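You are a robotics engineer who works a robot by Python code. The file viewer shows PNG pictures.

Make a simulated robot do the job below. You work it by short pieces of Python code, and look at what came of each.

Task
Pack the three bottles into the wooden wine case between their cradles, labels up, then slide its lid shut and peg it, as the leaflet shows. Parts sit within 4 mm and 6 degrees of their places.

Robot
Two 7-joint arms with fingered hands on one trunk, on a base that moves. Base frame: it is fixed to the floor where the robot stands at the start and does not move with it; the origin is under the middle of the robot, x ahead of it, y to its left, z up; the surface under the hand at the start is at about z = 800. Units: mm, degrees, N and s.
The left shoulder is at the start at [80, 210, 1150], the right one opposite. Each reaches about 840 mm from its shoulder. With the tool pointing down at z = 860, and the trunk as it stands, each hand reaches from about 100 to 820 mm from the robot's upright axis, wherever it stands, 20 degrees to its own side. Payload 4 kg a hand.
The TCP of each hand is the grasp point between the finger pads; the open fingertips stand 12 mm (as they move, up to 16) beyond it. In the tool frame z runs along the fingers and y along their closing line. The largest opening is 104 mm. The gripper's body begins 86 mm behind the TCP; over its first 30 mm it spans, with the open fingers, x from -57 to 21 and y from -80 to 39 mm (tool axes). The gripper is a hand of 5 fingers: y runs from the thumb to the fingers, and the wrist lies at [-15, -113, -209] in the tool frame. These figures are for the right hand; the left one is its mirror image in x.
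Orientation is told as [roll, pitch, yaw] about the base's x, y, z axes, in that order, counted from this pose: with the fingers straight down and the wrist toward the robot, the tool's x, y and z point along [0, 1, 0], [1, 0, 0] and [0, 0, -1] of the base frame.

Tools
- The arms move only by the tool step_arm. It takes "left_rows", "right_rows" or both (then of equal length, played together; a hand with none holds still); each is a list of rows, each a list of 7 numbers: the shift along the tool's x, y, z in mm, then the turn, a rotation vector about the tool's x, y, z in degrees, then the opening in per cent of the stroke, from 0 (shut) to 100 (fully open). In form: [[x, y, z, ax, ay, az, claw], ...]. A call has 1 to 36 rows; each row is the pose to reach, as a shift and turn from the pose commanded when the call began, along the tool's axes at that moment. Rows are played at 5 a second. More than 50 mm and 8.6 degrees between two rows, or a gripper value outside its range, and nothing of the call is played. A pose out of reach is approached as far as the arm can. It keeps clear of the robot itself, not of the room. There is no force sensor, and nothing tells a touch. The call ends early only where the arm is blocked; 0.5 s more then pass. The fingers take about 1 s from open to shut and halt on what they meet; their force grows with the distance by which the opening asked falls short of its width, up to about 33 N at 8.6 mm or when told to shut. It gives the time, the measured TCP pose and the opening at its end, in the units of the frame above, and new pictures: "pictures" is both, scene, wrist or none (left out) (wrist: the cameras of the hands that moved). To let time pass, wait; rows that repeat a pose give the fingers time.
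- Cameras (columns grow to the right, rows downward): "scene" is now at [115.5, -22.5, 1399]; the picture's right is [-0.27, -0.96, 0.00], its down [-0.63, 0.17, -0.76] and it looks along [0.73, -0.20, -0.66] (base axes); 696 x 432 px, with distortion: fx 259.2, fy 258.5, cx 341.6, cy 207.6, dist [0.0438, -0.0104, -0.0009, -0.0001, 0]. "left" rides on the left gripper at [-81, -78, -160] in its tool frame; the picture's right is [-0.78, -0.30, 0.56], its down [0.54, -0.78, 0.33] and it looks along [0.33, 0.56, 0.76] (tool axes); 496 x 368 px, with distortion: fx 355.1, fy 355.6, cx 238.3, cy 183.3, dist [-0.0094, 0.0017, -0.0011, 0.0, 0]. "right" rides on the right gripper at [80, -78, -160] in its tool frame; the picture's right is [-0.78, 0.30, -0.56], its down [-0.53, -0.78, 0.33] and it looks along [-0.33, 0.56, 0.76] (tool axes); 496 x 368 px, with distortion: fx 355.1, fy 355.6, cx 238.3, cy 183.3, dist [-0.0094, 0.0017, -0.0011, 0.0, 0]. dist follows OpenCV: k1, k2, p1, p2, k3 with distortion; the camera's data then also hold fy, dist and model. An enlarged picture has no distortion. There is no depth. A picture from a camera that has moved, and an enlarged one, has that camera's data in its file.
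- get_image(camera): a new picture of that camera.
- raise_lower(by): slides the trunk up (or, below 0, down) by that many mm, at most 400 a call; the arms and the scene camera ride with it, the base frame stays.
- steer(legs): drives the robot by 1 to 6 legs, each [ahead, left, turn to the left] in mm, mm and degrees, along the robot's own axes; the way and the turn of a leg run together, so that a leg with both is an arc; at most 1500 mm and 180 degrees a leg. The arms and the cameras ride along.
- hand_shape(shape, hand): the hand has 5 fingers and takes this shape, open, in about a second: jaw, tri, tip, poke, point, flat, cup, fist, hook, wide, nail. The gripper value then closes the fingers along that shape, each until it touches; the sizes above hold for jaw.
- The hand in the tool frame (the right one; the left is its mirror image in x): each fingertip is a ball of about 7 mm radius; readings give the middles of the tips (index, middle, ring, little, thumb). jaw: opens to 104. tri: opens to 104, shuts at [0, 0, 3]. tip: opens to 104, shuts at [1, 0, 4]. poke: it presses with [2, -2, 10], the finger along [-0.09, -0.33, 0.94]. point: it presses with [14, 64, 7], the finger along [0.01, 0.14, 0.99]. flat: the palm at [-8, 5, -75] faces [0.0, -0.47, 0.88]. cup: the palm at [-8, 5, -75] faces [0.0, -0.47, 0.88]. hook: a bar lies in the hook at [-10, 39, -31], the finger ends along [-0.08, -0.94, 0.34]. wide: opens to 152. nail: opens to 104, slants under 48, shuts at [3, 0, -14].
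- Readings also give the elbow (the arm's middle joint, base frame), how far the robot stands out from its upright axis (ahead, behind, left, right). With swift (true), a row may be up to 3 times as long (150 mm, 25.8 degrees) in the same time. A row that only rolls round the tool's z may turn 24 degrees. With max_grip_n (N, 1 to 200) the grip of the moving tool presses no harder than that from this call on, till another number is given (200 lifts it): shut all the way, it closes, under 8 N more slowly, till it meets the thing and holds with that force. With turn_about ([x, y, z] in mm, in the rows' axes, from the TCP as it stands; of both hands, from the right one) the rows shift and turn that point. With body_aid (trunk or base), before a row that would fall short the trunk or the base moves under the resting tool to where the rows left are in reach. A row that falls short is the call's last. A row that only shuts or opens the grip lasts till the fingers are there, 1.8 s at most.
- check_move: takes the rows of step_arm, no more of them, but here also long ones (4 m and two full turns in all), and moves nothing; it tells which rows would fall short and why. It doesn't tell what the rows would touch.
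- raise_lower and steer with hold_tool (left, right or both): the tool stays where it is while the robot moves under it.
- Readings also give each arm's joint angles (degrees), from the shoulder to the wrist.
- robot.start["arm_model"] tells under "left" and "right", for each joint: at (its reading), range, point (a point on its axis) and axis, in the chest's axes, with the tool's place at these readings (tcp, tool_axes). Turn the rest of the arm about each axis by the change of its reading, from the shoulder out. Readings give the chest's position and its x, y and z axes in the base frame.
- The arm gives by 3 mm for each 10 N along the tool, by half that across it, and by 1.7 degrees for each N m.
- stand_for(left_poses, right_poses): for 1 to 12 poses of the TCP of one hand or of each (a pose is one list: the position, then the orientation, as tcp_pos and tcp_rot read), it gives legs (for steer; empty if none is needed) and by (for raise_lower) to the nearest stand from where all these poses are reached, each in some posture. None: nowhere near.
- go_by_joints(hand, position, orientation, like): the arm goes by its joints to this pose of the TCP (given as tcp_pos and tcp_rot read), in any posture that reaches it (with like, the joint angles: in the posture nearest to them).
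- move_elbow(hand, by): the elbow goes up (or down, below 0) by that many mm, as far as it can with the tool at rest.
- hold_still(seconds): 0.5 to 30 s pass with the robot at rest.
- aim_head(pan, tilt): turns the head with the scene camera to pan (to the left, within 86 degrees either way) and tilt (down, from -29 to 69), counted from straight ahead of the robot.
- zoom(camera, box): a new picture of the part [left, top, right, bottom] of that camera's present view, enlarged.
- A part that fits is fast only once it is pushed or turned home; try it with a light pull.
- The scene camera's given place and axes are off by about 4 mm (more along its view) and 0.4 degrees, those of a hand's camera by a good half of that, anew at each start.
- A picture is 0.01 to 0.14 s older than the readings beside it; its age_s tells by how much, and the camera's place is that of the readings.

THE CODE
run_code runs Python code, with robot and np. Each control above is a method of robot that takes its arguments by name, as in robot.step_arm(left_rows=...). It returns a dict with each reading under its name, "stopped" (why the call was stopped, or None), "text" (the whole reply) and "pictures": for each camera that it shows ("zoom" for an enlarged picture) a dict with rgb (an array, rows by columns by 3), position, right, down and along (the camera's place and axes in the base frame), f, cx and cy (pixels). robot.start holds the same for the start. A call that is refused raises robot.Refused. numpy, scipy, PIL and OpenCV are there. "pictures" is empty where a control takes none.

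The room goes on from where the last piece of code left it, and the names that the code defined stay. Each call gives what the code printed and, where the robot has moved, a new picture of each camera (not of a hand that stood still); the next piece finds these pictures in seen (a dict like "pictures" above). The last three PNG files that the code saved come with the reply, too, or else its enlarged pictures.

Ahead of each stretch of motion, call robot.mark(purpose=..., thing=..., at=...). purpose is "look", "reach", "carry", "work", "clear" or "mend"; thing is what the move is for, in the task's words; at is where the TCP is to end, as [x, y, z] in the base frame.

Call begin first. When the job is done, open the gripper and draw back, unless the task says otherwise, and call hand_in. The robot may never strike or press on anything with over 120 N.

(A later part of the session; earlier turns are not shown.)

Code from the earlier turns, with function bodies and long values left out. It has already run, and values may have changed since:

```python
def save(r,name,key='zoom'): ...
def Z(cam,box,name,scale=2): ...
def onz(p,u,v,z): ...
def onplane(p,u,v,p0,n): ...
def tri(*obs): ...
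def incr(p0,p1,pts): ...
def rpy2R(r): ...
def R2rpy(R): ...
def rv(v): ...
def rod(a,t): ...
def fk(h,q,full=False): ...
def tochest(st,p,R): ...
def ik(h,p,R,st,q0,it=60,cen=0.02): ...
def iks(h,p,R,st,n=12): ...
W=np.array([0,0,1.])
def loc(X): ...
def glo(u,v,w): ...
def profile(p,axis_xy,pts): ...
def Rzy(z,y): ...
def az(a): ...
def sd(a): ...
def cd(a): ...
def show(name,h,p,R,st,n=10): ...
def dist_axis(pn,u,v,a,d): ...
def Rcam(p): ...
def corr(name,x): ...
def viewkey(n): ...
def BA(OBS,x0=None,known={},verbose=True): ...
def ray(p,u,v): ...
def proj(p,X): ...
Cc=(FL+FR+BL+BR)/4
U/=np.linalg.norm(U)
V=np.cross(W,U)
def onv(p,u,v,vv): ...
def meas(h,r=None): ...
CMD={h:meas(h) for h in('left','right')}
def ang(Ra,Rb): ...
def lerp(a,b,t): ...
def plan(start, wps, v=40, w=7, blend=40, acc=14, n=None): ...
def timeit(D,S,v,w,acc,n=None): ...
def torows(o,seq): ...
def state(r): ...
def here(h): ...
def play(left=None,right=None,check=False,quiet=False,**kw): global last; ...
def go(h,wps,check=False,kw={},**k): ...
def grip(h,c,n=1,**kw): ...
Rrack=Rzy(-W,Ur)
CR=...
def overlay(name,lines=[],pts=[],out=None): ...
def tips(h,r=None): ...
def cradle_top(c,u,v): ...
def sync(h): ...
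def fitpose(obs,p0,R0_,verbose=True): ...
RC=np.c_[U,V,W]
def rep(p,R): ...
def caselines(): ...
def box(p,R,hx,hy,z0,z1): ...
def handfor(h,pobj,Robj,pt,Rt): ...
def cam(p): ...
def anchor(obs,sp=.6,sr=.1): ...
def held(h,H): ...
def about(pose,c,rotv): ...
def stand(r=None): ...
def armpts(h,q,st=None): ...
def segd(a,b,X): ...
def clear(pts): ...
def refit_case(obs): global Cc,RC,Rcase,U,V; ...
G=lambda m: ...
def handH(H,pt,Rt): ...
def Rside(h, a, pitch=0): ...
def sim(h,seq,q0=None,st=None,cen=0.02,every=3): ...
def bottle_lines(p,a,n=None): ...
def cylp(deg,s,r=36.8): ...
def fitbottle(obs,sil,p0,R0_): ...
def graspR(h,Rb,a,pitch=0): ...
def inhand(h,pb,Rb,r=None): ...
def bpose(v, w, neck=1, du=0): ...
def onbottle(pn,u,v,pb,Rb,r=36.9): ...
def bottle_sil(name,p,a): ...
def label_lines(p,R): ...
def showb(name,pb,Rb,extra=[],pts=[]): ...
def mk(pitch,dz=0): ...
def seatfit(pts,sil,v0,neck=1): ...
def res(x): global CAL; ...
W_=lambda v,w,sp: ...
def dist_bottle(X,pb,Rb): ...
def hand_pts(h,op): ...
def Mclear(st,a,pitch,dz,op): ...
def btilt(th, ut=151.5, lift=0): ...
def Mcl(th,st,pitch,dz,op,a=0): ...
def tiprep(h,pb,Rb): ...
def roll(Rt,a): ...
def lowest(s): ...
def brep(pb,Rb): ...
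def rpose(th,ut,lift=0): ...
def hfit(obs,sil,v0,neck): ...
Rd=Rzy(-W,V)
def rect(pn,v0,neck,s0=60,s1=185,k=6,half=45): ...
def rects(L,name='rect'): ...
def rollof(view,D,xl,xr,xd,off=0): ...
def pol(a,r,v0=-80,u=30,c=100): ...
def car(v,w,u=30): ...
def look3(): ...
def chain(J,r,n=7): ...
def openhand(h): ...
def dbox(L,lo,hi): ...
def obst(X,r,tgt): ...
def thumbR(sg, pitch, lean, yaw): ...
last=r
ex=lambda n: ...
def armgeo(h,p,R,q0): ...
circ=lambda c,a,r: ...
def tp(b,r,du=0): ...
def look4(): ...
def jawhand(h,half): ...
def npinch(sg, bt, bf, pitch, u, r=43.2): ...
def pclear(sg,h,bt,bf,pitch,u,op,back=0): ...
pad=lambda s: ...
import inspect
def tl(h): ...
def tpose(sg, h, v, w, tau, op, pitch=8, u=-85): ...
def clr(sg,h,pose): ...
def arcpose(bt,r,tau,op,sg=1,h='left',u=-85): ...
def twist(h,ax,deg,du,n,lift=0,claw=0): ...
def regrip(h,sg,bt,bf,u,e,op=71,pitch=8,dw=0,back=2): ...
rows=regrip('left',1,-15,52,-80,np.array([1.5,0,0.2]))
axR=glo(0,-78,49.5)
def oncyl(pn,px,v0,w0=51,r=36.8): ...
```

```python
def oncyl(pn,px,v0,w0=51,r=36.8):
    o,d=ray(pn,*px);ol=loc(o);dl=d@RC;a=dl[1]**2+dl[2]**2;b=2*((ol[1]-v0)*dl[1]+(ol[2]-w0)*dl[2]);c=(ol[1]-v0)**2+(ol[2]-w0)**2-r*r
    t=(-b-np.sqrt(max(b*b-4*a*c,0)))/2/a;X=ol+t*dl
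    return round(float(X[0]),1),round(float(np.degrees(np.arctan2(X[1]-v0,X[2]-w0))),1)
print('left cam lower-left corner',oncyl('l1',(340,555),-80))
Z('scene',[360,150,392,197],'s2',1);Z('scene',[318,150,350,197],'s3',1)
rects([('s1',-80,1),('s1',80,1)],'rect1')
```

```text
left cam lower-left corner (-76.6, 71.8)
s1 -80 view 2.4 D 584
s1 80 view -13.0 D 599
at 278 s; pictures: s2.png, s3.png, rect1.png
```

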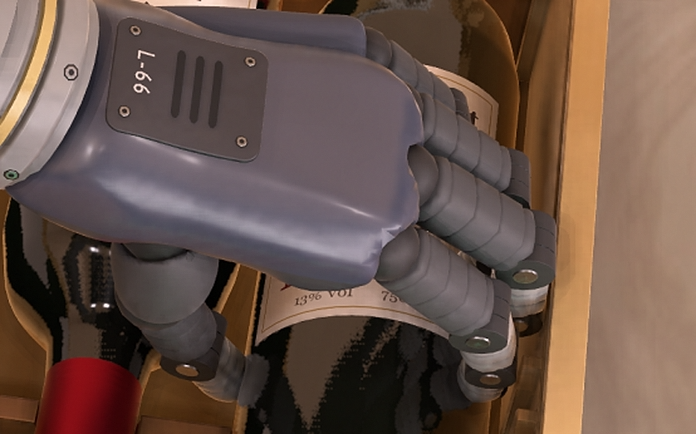

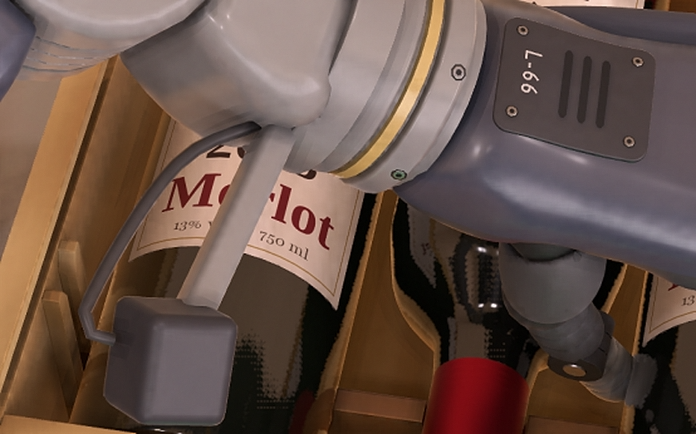

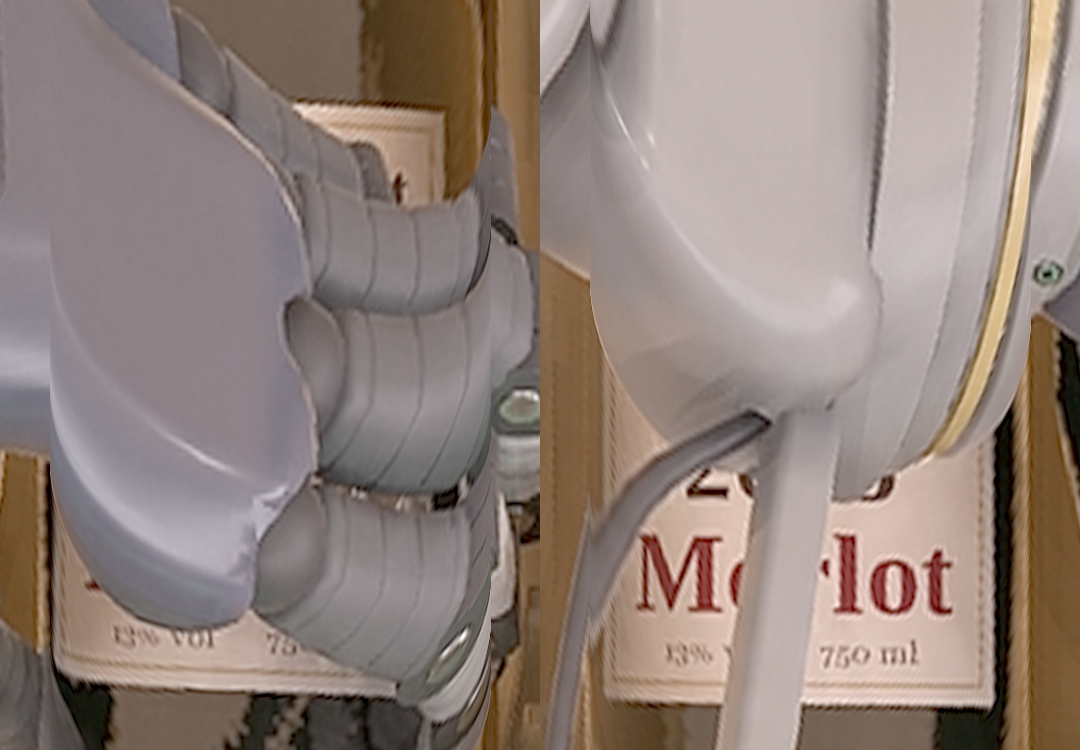

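```python
rows=regrip('left',1,-15,52,-80,np.array([1.5,0,0.2]),back=1.5)
play(left=rows+[(rows[-1][0],rows[-1][1],0)]*4,quiet=True)
Z('scene',[310,140,410,230],'s0')
play(left=twist('left',axR,14,-1,7,lift=0),quiet=True);tl('left');state(last)
Z('scene',[310,140,410,230],'s1');Z('left',[180,130,420,368],'l1')
rects([('s0',-80,1),('s1',-80,1)],'rect1')
```

```text
!! ["left joints allow a turn about the tool's z of: [110.0, -40.0]"]
!! ["left joints allow a turn about the tool's z of: [120.0, -220.0]"]
[ -87.7 -110.3   74.4] r 38.3 ang from +V 142.3
[ -71.  -109.1   76.2] r 38.5 ang from +V 139.1
[ -54.2 -103.8   81.8] r 38.9 ang from +V 127.7
[ -42.6 -107.2   97.3] r 53.7 ang from +V 120.4
[-80.3 -37.2  49. ] r 42.8 ang from +V -2.7
left p [ 609.8 -235.   866.6] loc [-82.01 -75.31  66.1 ] rpy [8.4, -20.7, -102.8] w 63.8 | err [ 0.84 -0.54  0.07] [-1.25, -0.1, 0.24] 
   q [34.0, 50.7, -76.4, 73.9, 98.6, -54.6, -73.4] elb [441.4, 178.1, 1012.1]
right p [ 632.3 -394.2  972.4] loc [ -24.53 -225.47  171.9 ] rpy [-0.1, 0.0, 77.1] w 100.7 | err [ 0.36 -0.56 -3.1 ] [-0.02, -0.1, 0.0] 
   q [34.4, 78.0, -72.4, 57.2, 104.9, -84.5, -69.7] elb [326.3, -562.3, 1134.9]
t 283.6 stopped None chest [113.1, -109.8, 1204.5]
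s0 -80 view 2.3 D 584
s1 -80 view 2.4 D 584
at 284 s; pictures: scene, left, s1.png, l1.png, rect1.png
```

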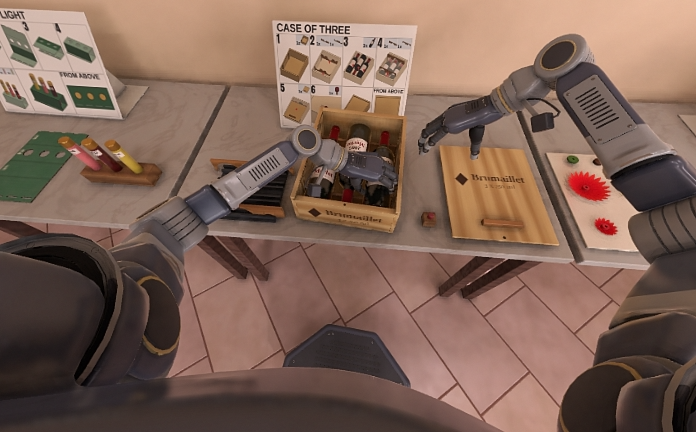

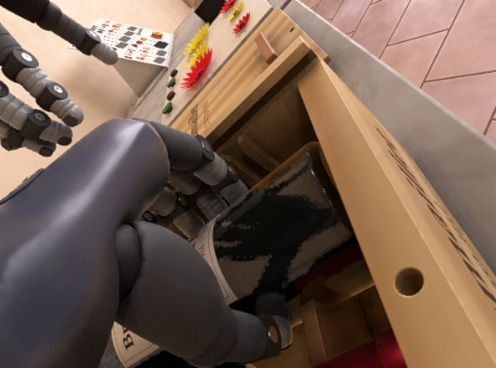

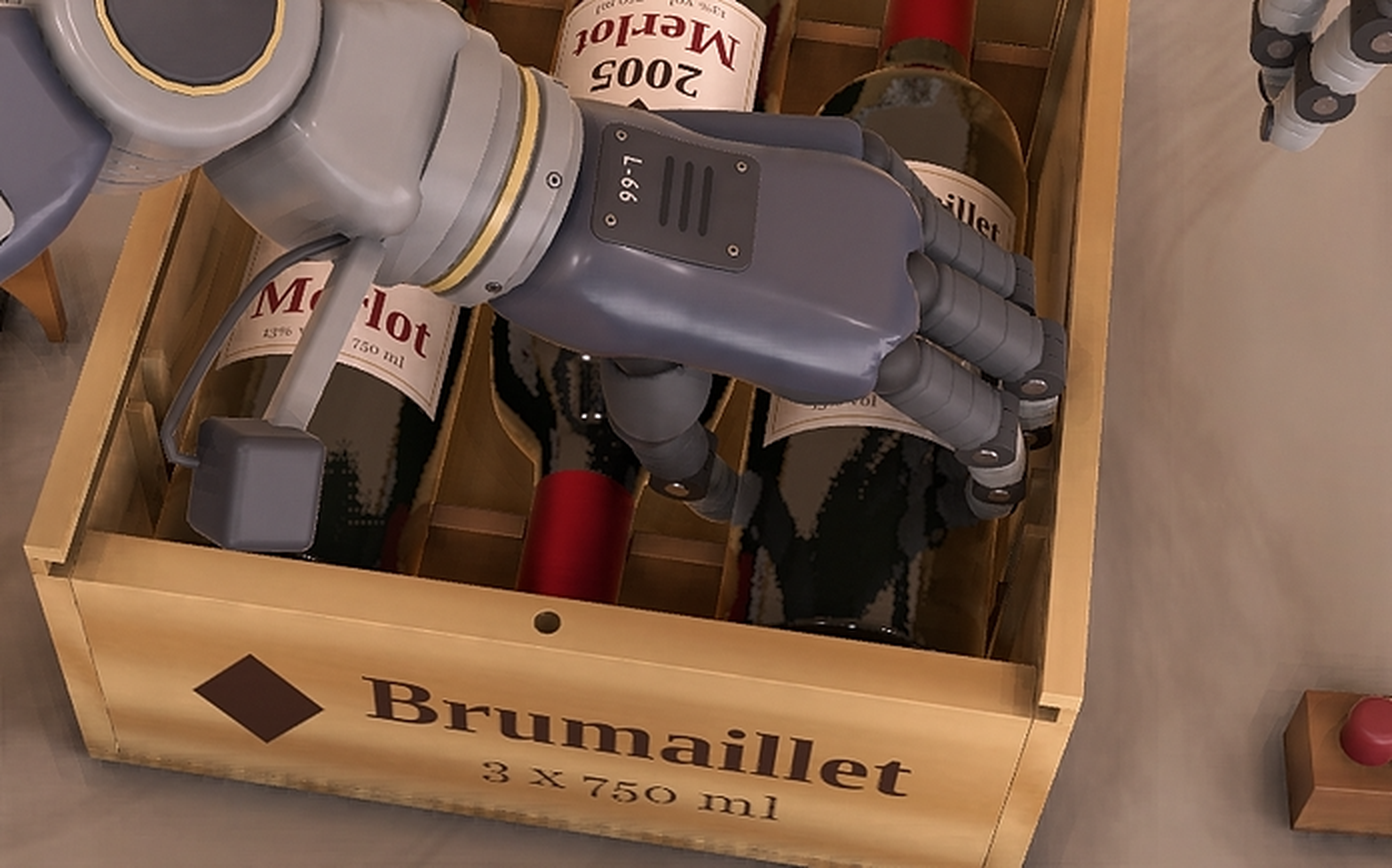

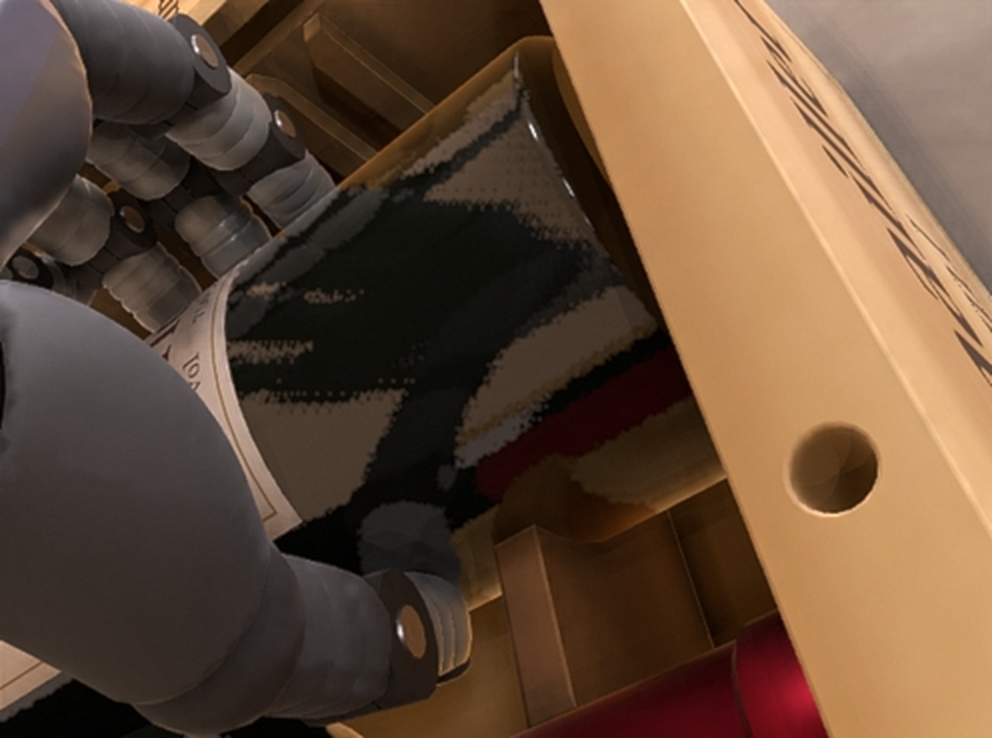

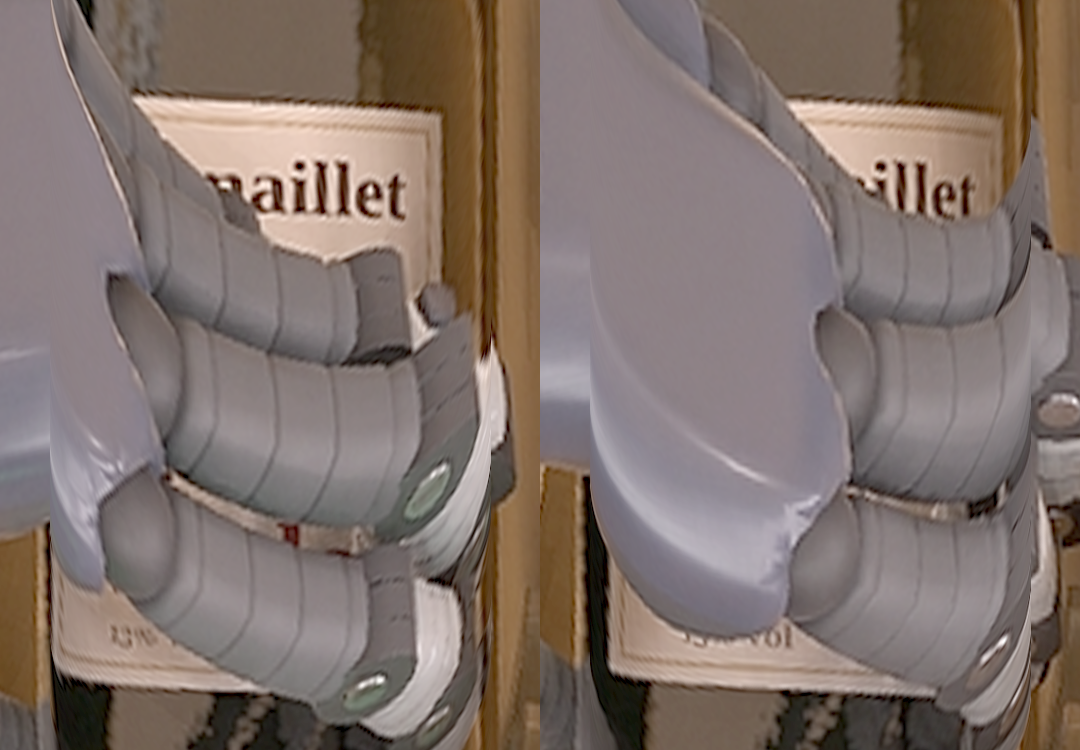

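```python
pa,Ra=about(CMD['left'],glo(0,-80,51),-U*1.2);pa=pa+V*.8
robot.mark(purpose='clear',thing='right bottle',at=list(map(float,pa-Ra[:,2]*45)))
Rb_=rv(-U*8)@Ra
rows=[(pa,Ra,66),(pa+V*1.5,Ra,68),(pa+V*4+W*3,rv(-U*3)@Ra,70),(pa+V*9+W*13,rv(-U*6)@Ra,70),(pa+V*16+W*28,Rb_,70),(pa+V*22+W*42,Rb_,70)]
for r_ in rows: print(clr(1,'left',(r_[0]+np.array([1,0,0]),r_[1],r_[2])))
play(left=rows,quiet=True);state(last)
Z('scene',[310,140,410,230],'s1');Z('left',[100,100,420,368],'l1')
rects([('s1',-80,1),('l1',-80,1)],'rect1')
```

```text
{'M': 6.1, 'wall': -1.3, 'thumbR': 0.3, 'fingR': -1.5, 'crad': 9, 'other': 60}
{'M': 4.6, 'wall': -0.5, 'thumbR': 2.7, 'fingR': -1.7, 'crad': 9, 'other': 59}
{'M': 2.5, 'wall': 3.0, 'thumbR': 5.2, 'fingR': 0.4, 'crad': 9, 'other': 55}
{'M': 2.1, 'wall': 10.1, 'thumbR': 9.4, 'fingR': 6.6, 'crad': 11, 'other': 53}
{'M': 3.5, 'wall': 17.8, 'thumbR': 18.5, 'fingR': 18.7, 'crad': 18, 'other': 52}
{'M': 9.6, 'wall': 27.2, 'thumbR': 29.6, 'fingR': 31.1, 'crad': 30, 'other': 54}
!! ["left joints allow a turn about the tool's z of: [120.0, -210.0]"]
left p [ 614.2 -212.6  909. ] loc [-82.73 -52.5  108.5 ] rpy [7.8, -28.6, -102.7] w 74.3 | err [ 0.08 -0.67  0.58] [0.14, 0.15, 0.11] 
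   q [39.4, 49.6, -72.3, 76.2, 105.8, -59.9, -77.3] elb [425.7, 191.7, 1006.6]
right p [ 633.5 -393.7  973.1] loc [ -23.47 -224.71  172.6 ] rpy [-0.1, 0.0, 77.1] w 100.7 | err [ 1.56 -0.06 -2.4 ] [-0.02, -0.1, 0.0] 
   q [34.5, 78.0, -72.4, 57.2, 104.9, -84.5, -69.6] elb [325.5, -564.3, 1135.6]
t 285.4 stopped None chest [115.4, -111.2, 1204.3]
s1 -80 view 2.3 D 584
l1 -80 view 47.8 D 224
at 285 s; pictures: scene, left, s1.png, l1.png, rect1.png
```

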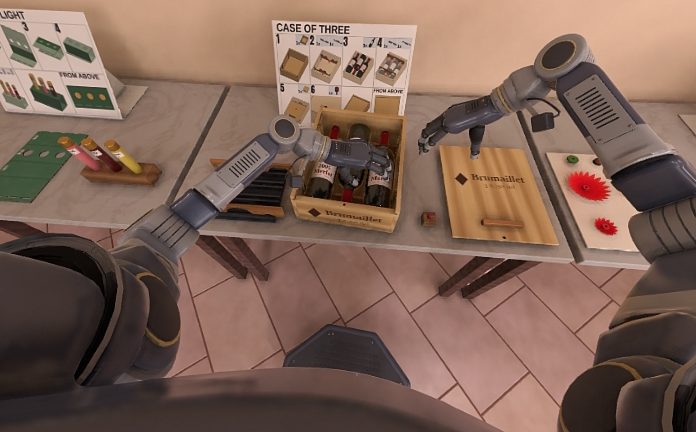

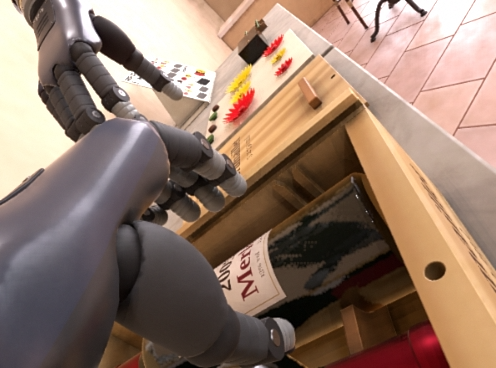

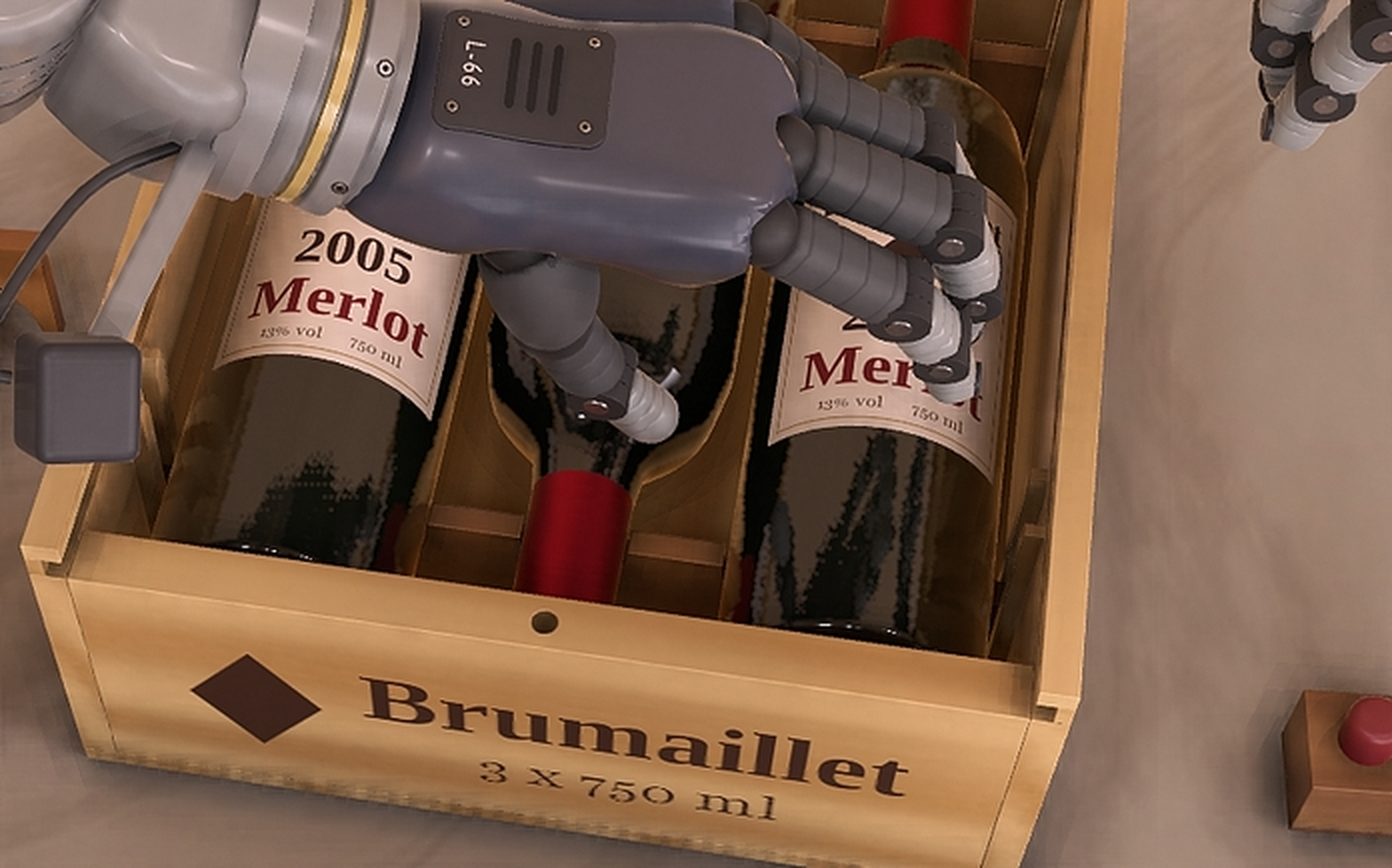

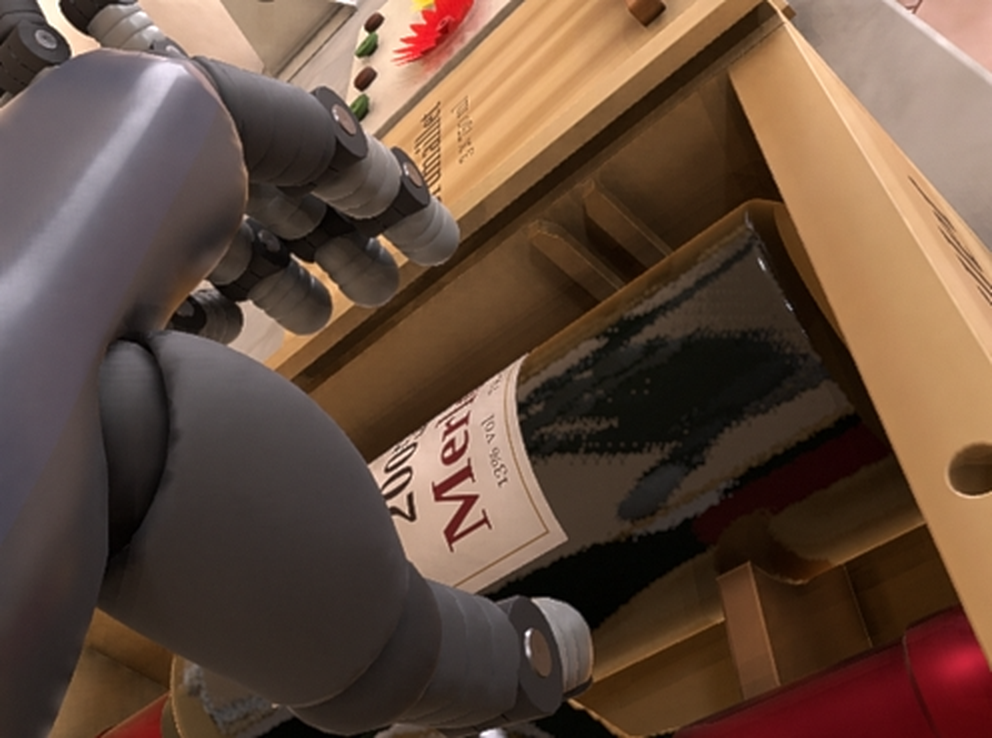

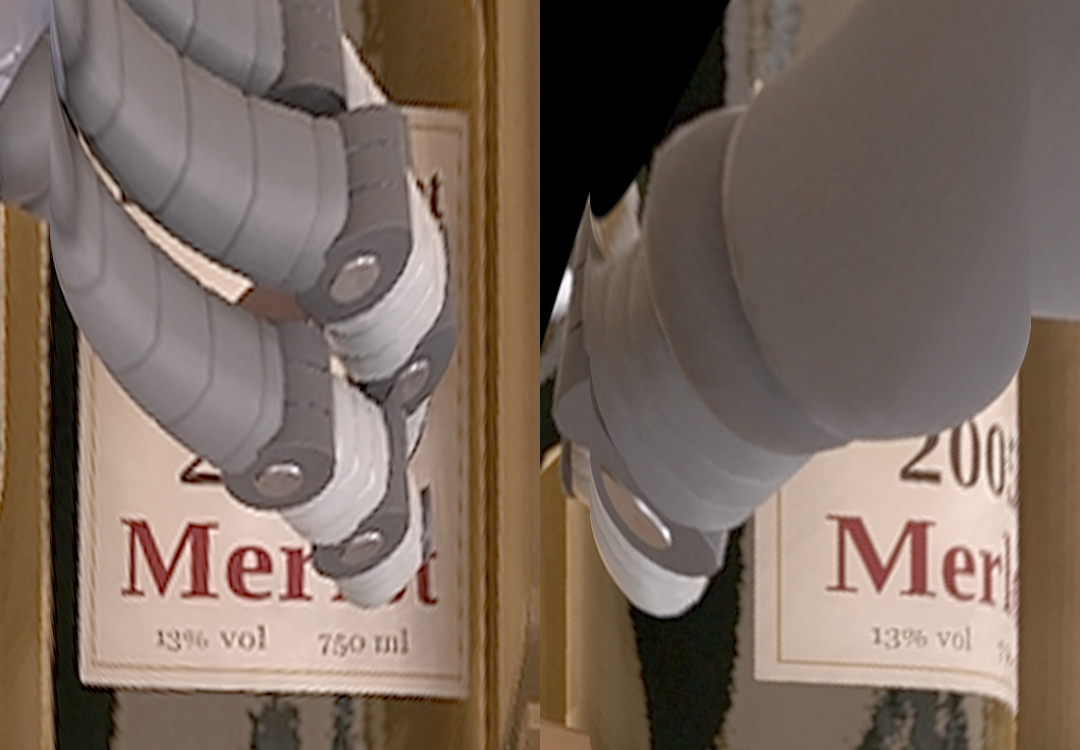

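```python
pL,RL_,hf=npinch(-1,-15,52,8,-80,r=42)
hovL=pL-RL_[:,2]*42+W*6
pA=np.array(CR['A'],float)
wl=[(glo(-95,20,170),rv(W*15)@CMD['left'][1],60),(glo(-150,190,185),lerp((0*U,CMD['left'][1],0),(0*U,Rrack,0),.75)[1],40),(pA+W*55,Rrack,30)]
wr=[(glo(-60,-110,185),lerp((0*U,Rd,0),(0*U,RL_,0),.4)[1],85),(hovL-RL_[:,2]*25+W*15,RL_,71),(hovL,RL_,71)]
SL=plan(here('left'),wl,v=45,w=8);SR=plan(here('right'),wr,v=30,w=6)
print(len(SL),len(SR));
SR=[here('right')]*max(0,len(SL)-len(SR))+SR
play(left=SL,right=SR,check=True)
for i in range(len(SR)):
    a=SL[min(i,len(SL)-1)];b=SR[i]
    Xa,ra,_=jawhand('left',a[2]*.52+7);Xb,rb,_=jawhand('right',b[2]*.52+7);Xa=Xa@a[1].T+a[0];Xb=Xb@b[1].T+b[0]
    d=(np.linalg.norm(Xa[:,None]-Xb[None],axis=2)-ra[:,None]-rb[None]).min()
    print(i,loc(a[0]).round(),loc(b[0]).round(),round(d),round(min(obst(Xa,ra,None).values())),round(min(obst(Xb,rb,None).values())))
```

```text
16 13
16 rows; every row is in reach
left fingertips at the last pose, as now bent (base frame): [[635.0, 130.0, 901.0], [637.0, 147.0, 901.0], [641.0, 163.0, 905.0], [642.0, 177.0, 918.0], [550.0, 148.0, 902.0]]
right fingertips at the last pose, as now bent (base frame): [[640.0, -64.0, 933.0], [657.0, -67.0, 935.0], [672.0, -74.0, 940.0], [681.0, -90.0, 955.0], [624.0, -161.0, 870.0]]
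0 [-84. -45. 114.] [ -25. -225.  175.] 79 15 62
1 [-87. -29. 128.] [ -25. -225.  175.] 94 28 62
2 [-91.  -3. 150.] [ -25. -225.  175.] 121 48 62
3 [-98.  27. 169.] [ -28. -217.  176.] 145 56 60
4 [-105.   51.  173.] [ -34. -197.  177.] 151 55 60
5 [-112.   73.  175.] [ -42. -170.  180.] 150 47 65
6 [-119.   95.  177.] [ -50. -144.  182.] 149 45 76
7 [-126.  117.  179.] [ -57. -117.  182.] 149 49 60
8 [-133.  139.  180.] [-64. -91. 178.] 148 56 45
9 [-140.  161.  182.] [-69. -64. 171.] 149 68 37
10 [-148.  183.  182.] [-75. -38. 163.] 151 73 45
11 [-157.  211.  168.] [-80. -12. 155.] 157 80 42
12 [-167.  241.  143.] [-86.  14. 147.] 166 97 43
13 [-176.  266.  123.] [-89.  36. 133.] 173 104 28
14 [-181.  282.  111.] [-87.  45. 114.] 184 92 14
15 [-183.  289.  105.] [-86.  48. 106.] 189 86 8
at 285 s; pictures: scene
```

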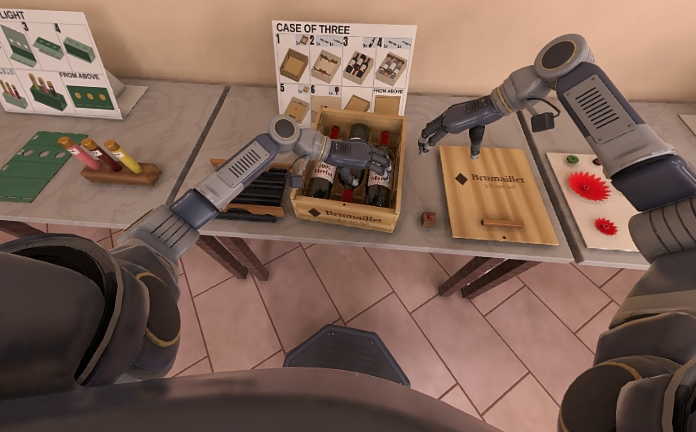

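```python
q=sim('right',SR+[(pL,RL_,70),(*about((pL,RL_),glo(0,78,49.5),-U*10),0)],every=4)
robot.mark(purpose='mend',thing='left bottle (turn its label up)',at=list(map(float,hovL)))
play(left=SL,right=SR)
Z('scene',[290,130,410,230],'s1');Z('right',[76,100,396,368],'r1');Z('left',[0,0,496,368],'l1')
```

```text
0 [ 34.  78. -71.  57. 104. -85. -69.] e0 elb [ 329. -559. 1134.] clr 343
4 [ 34.  74. -68.  62. 102. -84. -66.] e0 elb [ 327. -555. 1117.] clr 330
8 [ 31.  63. -65.  74.  99. -72. -59.] e0 elb [ 322. -530. 1063.] clr 269
12 [ 23.  47. -60.  77.  94. -57. -65.] e0 elb [ 308. -472.  994.] clr 170
16 [  9.  40. -51.  61.  96. -51. -82.] e0 elb [ 308. -415.  966.] clr 67
17 [  8.  45. -57.  64.  85. -51. -68.] e0 elb [ 330. -421.  985.] clr 101
!! ["left joints allow a turn about the tool's z of: [200.0, -60.0]", "right joints allow a turn about the tool's z of: [20.0, -120.0]"]
left p [592.2 142.5 904.6] loc [-183.47  288.72  104.1 ] rpy [-0.1, -0.1, -7.9] w 31.1 | err [-0.3  0.1 -1.2] [-0.11, -0.09, -0.05] 
   q [98.7, 53.8, -91.2, 117.4, 44.2, -69.7, 20.1] elb [232.4, 321.2, 1028.1]
right p [ 633.2 -113.   905.2] loc [-86.45  48.83 104.7 ] rpy [-7.7, -33.4, 76.8] w 75.9 | err [ 0.12  1.06 -0.99] [-0.04, 0.27, -0.13] 
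   q [20.6, 47.6, -68.8, 70.7, 104.6, -46.2, -74.8] elb [313.8, -467.1, 996.8]
t 289.8 stopped None chest [112.8, -110.0, 1203.6]
at 290 s; pictures: scene, right, left, s1.png, r1.png, l1.png
```

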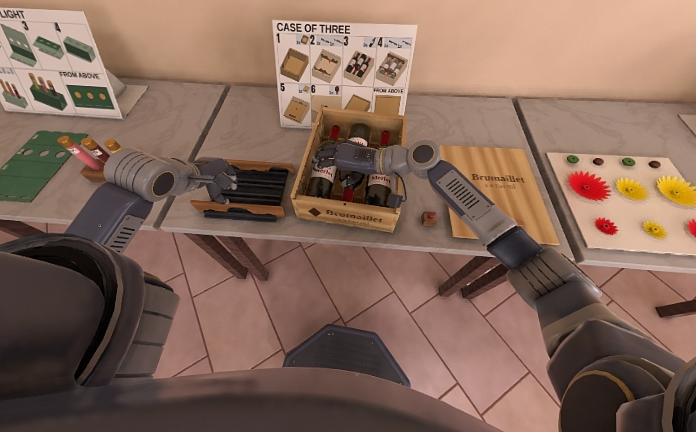

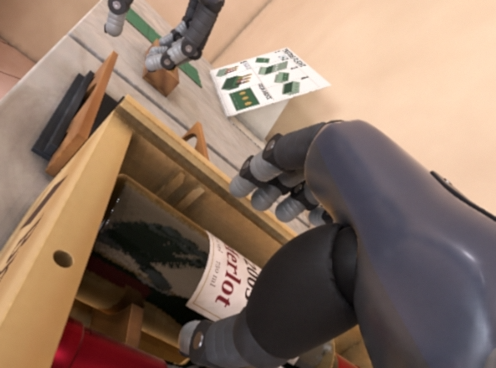

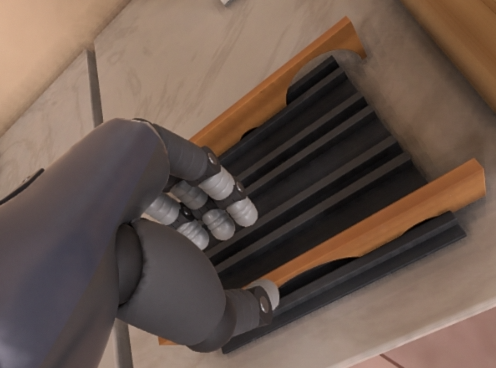

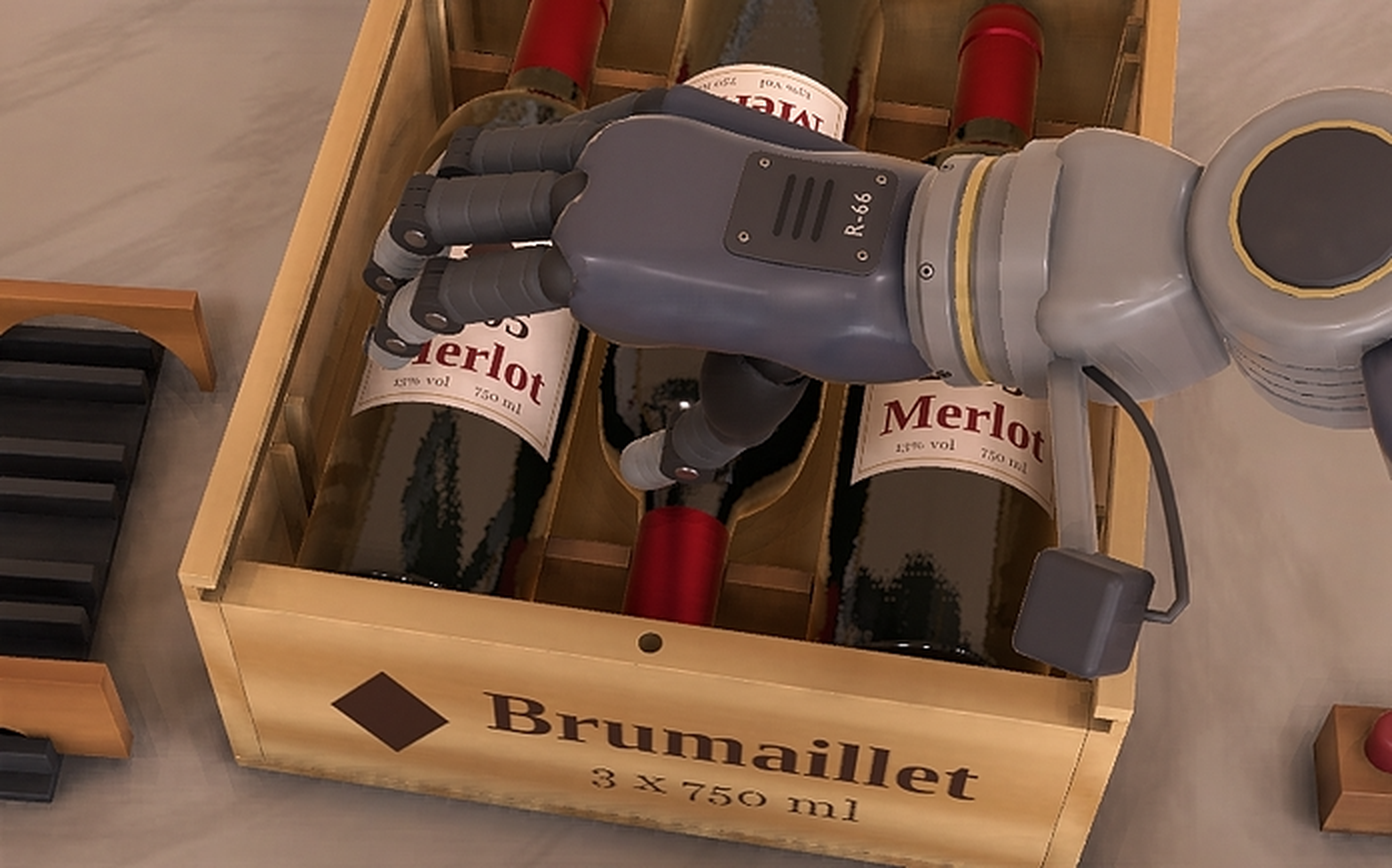

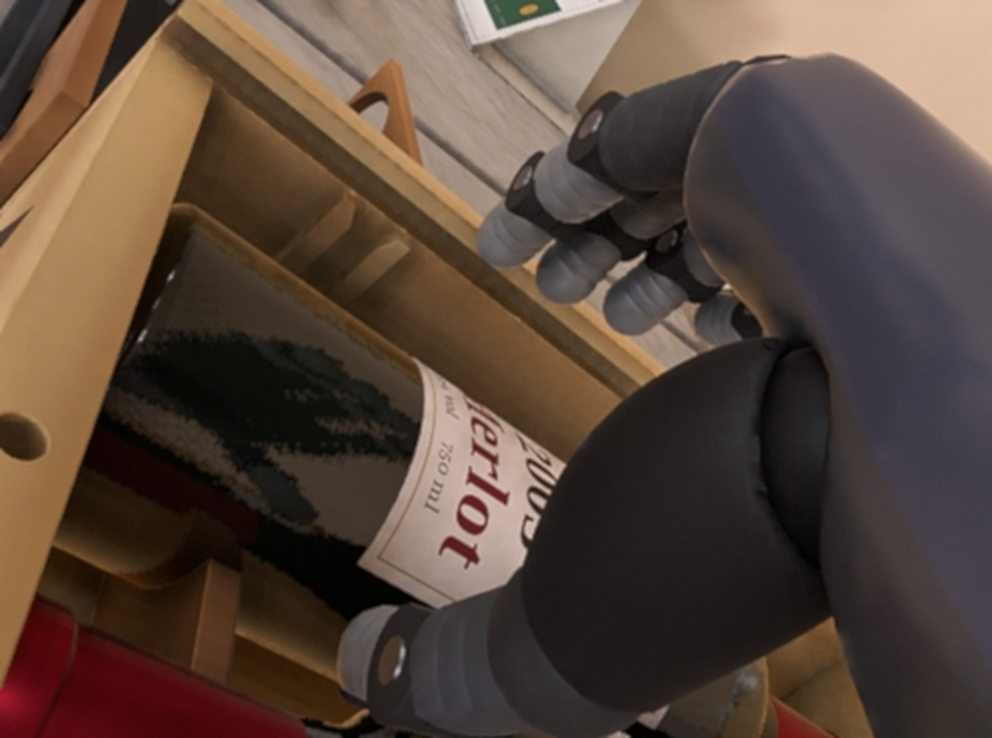

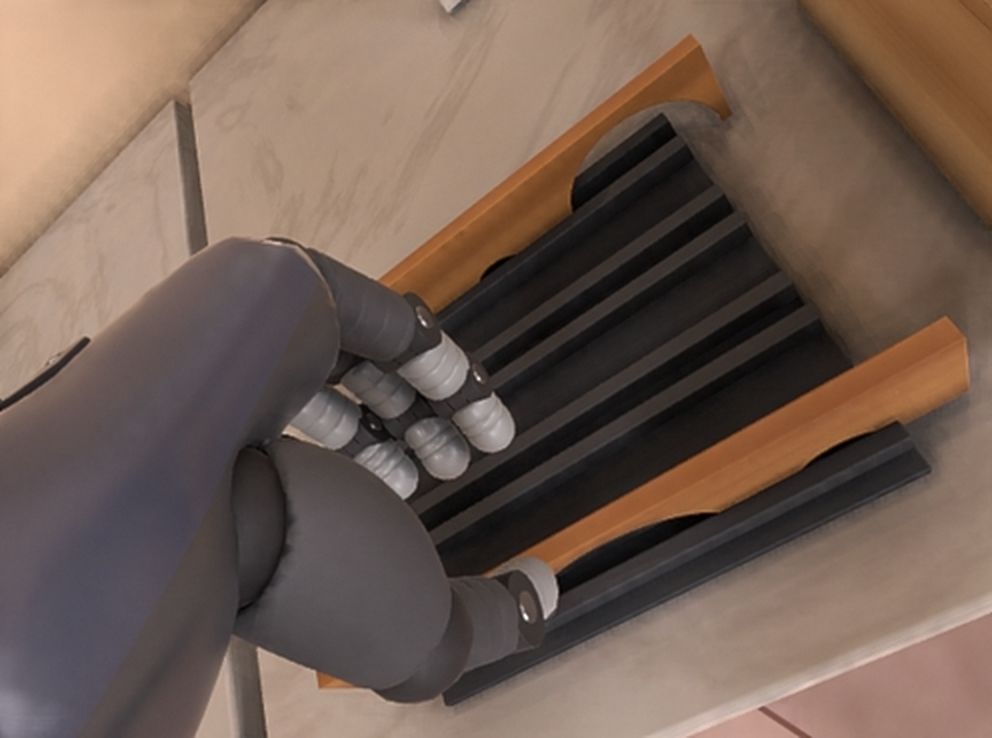

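```python
print('hole',proj('r1',np.array([glo(-162.6,0,97.3)])),loc(onz('r1',22,437,Cc[2]+97.3)))
print('hole scene',loc(onz('s1',650,643,Cc[2]+97.3)))
print('corner',oncyl('r1',(358,563),80),'L scene',oncyl('s1',(353,416),80),oncyl('s1',(549,460),80),'R scene',oncyl('s1',(852,483),-80))
rects([('s1',80,1),('r1',80,1)],'rect1');tl('right')
print(clr(-1,'right',(pL,RL_,71)))
```

```text
hole [[ 25.07 425.24]] [-162.37   -1.89   97.3 ]
hole scene [-162.42   -0.01   97.3 ]
corner (-80.6, -69.3) L scene (-80.9, 49.9) (-80.3, -67.5) R scene (-77.4, 57.4)
s1 80 view -13.0 D 597
r1 80 view -52.2 D 221
[-91.4  88.5 124.7] r 74.2 ang from +V 83.4
[-74.5  86.8 126.4] r 75.7 ang from +V 84.8
[-57.7  83.3 131.7] r 80.8 ang from +V 87.6
[-45.5  76.8 145.5] r 94.5 ang from +V 91.9
[-86.2  13.3  78.2] r 72.0 ang from +V 157.8
{'M': -1.5, 'wall': 5.8, 'thumbR': 2.3, 'fingR': 1.8, 'crad': 8, 'other': 29}
at 290 s; pictures: rect1.png
```

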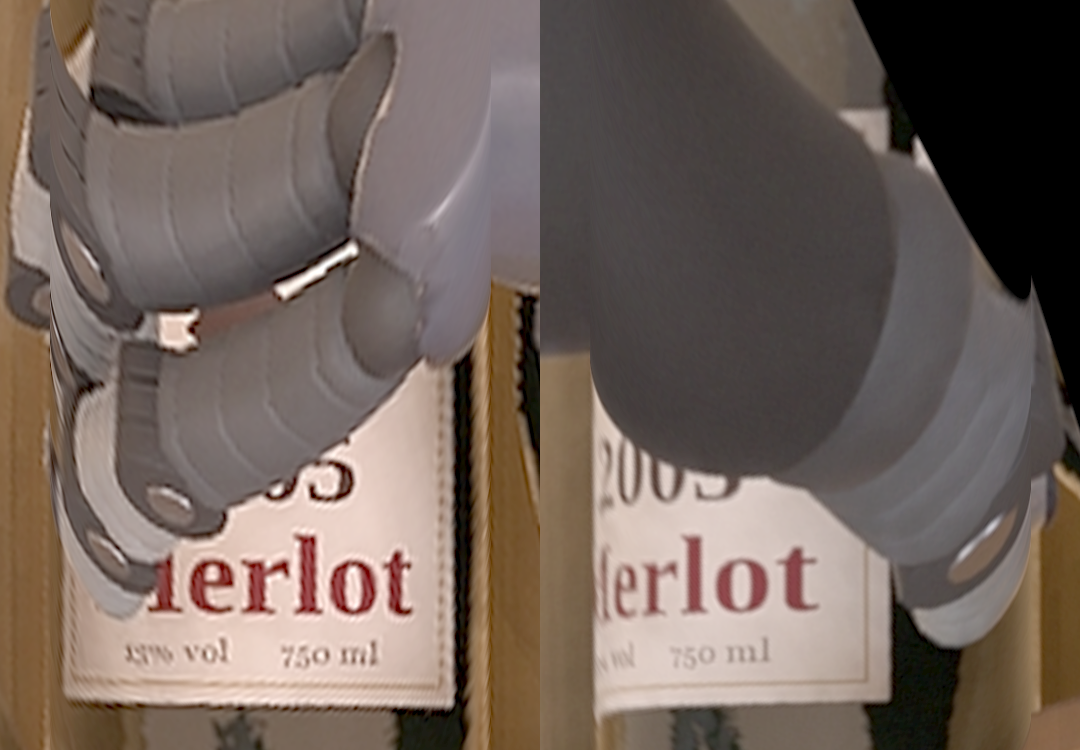

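```python
e=meas('right')[0]-CMD['right'][0];e=np.array([0.2,0.8,-0.6])
robot.mark(purpose='mend',thing='left bottle (turn its label up)',at=list(map(float,pL)))
S=plan(here('right'),[(pL-e-RL_[:,2]*14+W*3,RL_,71),(pL-e+W*.5,RL_,71)],v=15,acc=8)
play(right=S+[(S[-1][0],S[-1][1],0)]*4,quiet=True);state(last)
def tl(h):
    sg=1 if h=='left' else -1
    for t in tips(h):
        l=loc(t);dv=sg*l[1]+80;dw=l[2]-51
        print(l.round(1),'r',round(np.hypot(dv,dw),1),'ang from inner',round(np.degrees(np.arctan2(dw,dv)),1))
tl('right');print(np.array(last['right_fingertips']).round(1))
Z('scene',[290,130,410,230],'s1');Z('right',[76,130,316,368],'r1')
print(oncyl('s1',(353,416),80),oncyl('s1',(549,460),80))
```

```text
!! ["right joints allow a turn about the tool's z of: [20.0, -110.0]"]
left p [591.6 143.8 904.5] loc [-184.34  289.86  104.  ] rpy [-0.1, -0.1, -8.0] w 31.1 | err [-0.9  1.4 -1.3] [-0.11, -0.09, -0.15] 
   q [98.8, 53.7, -91.4, 117.3, 44.1, -69.6, 20.0] elb [234.2, 318.5, 1028.6]
right p [646.  -92.1 867.3] loc [-78.64  72.06  66.8 ] rpy [-7.8, -33.2, 76.8] w 63.2 | err [2.3  1.68 0.7 ] [-0.25, 0.23, -0.19] 
   q [13.6, 45.8, -66.0, 61.4, 107.8, -44.5, -83.1] elb [320.9, -443.9, 989.9]
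t 292.5 stopped None chest [112.3, -109.0, 1204.3]
[-83.3 105.7  83. ] r 41.1 ang from inner 128.7
[-66.2 103.7  85.2] r 41.6 ang from inner 124.7
[-50.3  98.   87.8] r 40.9 ang from inner 116.1
[-37.7  90.1  99.3] r 49.4 ang from inner 101.8
[-79.4  40.9  41.9] r 40.1 ang from inner -13.2
[[  5.4  37.    4.1]
 [-11.9  36.6   3.6]
 [-28.4  33.3   0.6]
 [-42.8  33.1 -11.5]
 [  1.1 -39.7   3.7]]
(-79.7, 51.8) (-80.2, -66.6)
at 293 s; pictures: scene, right, s1.png, r1.png
```

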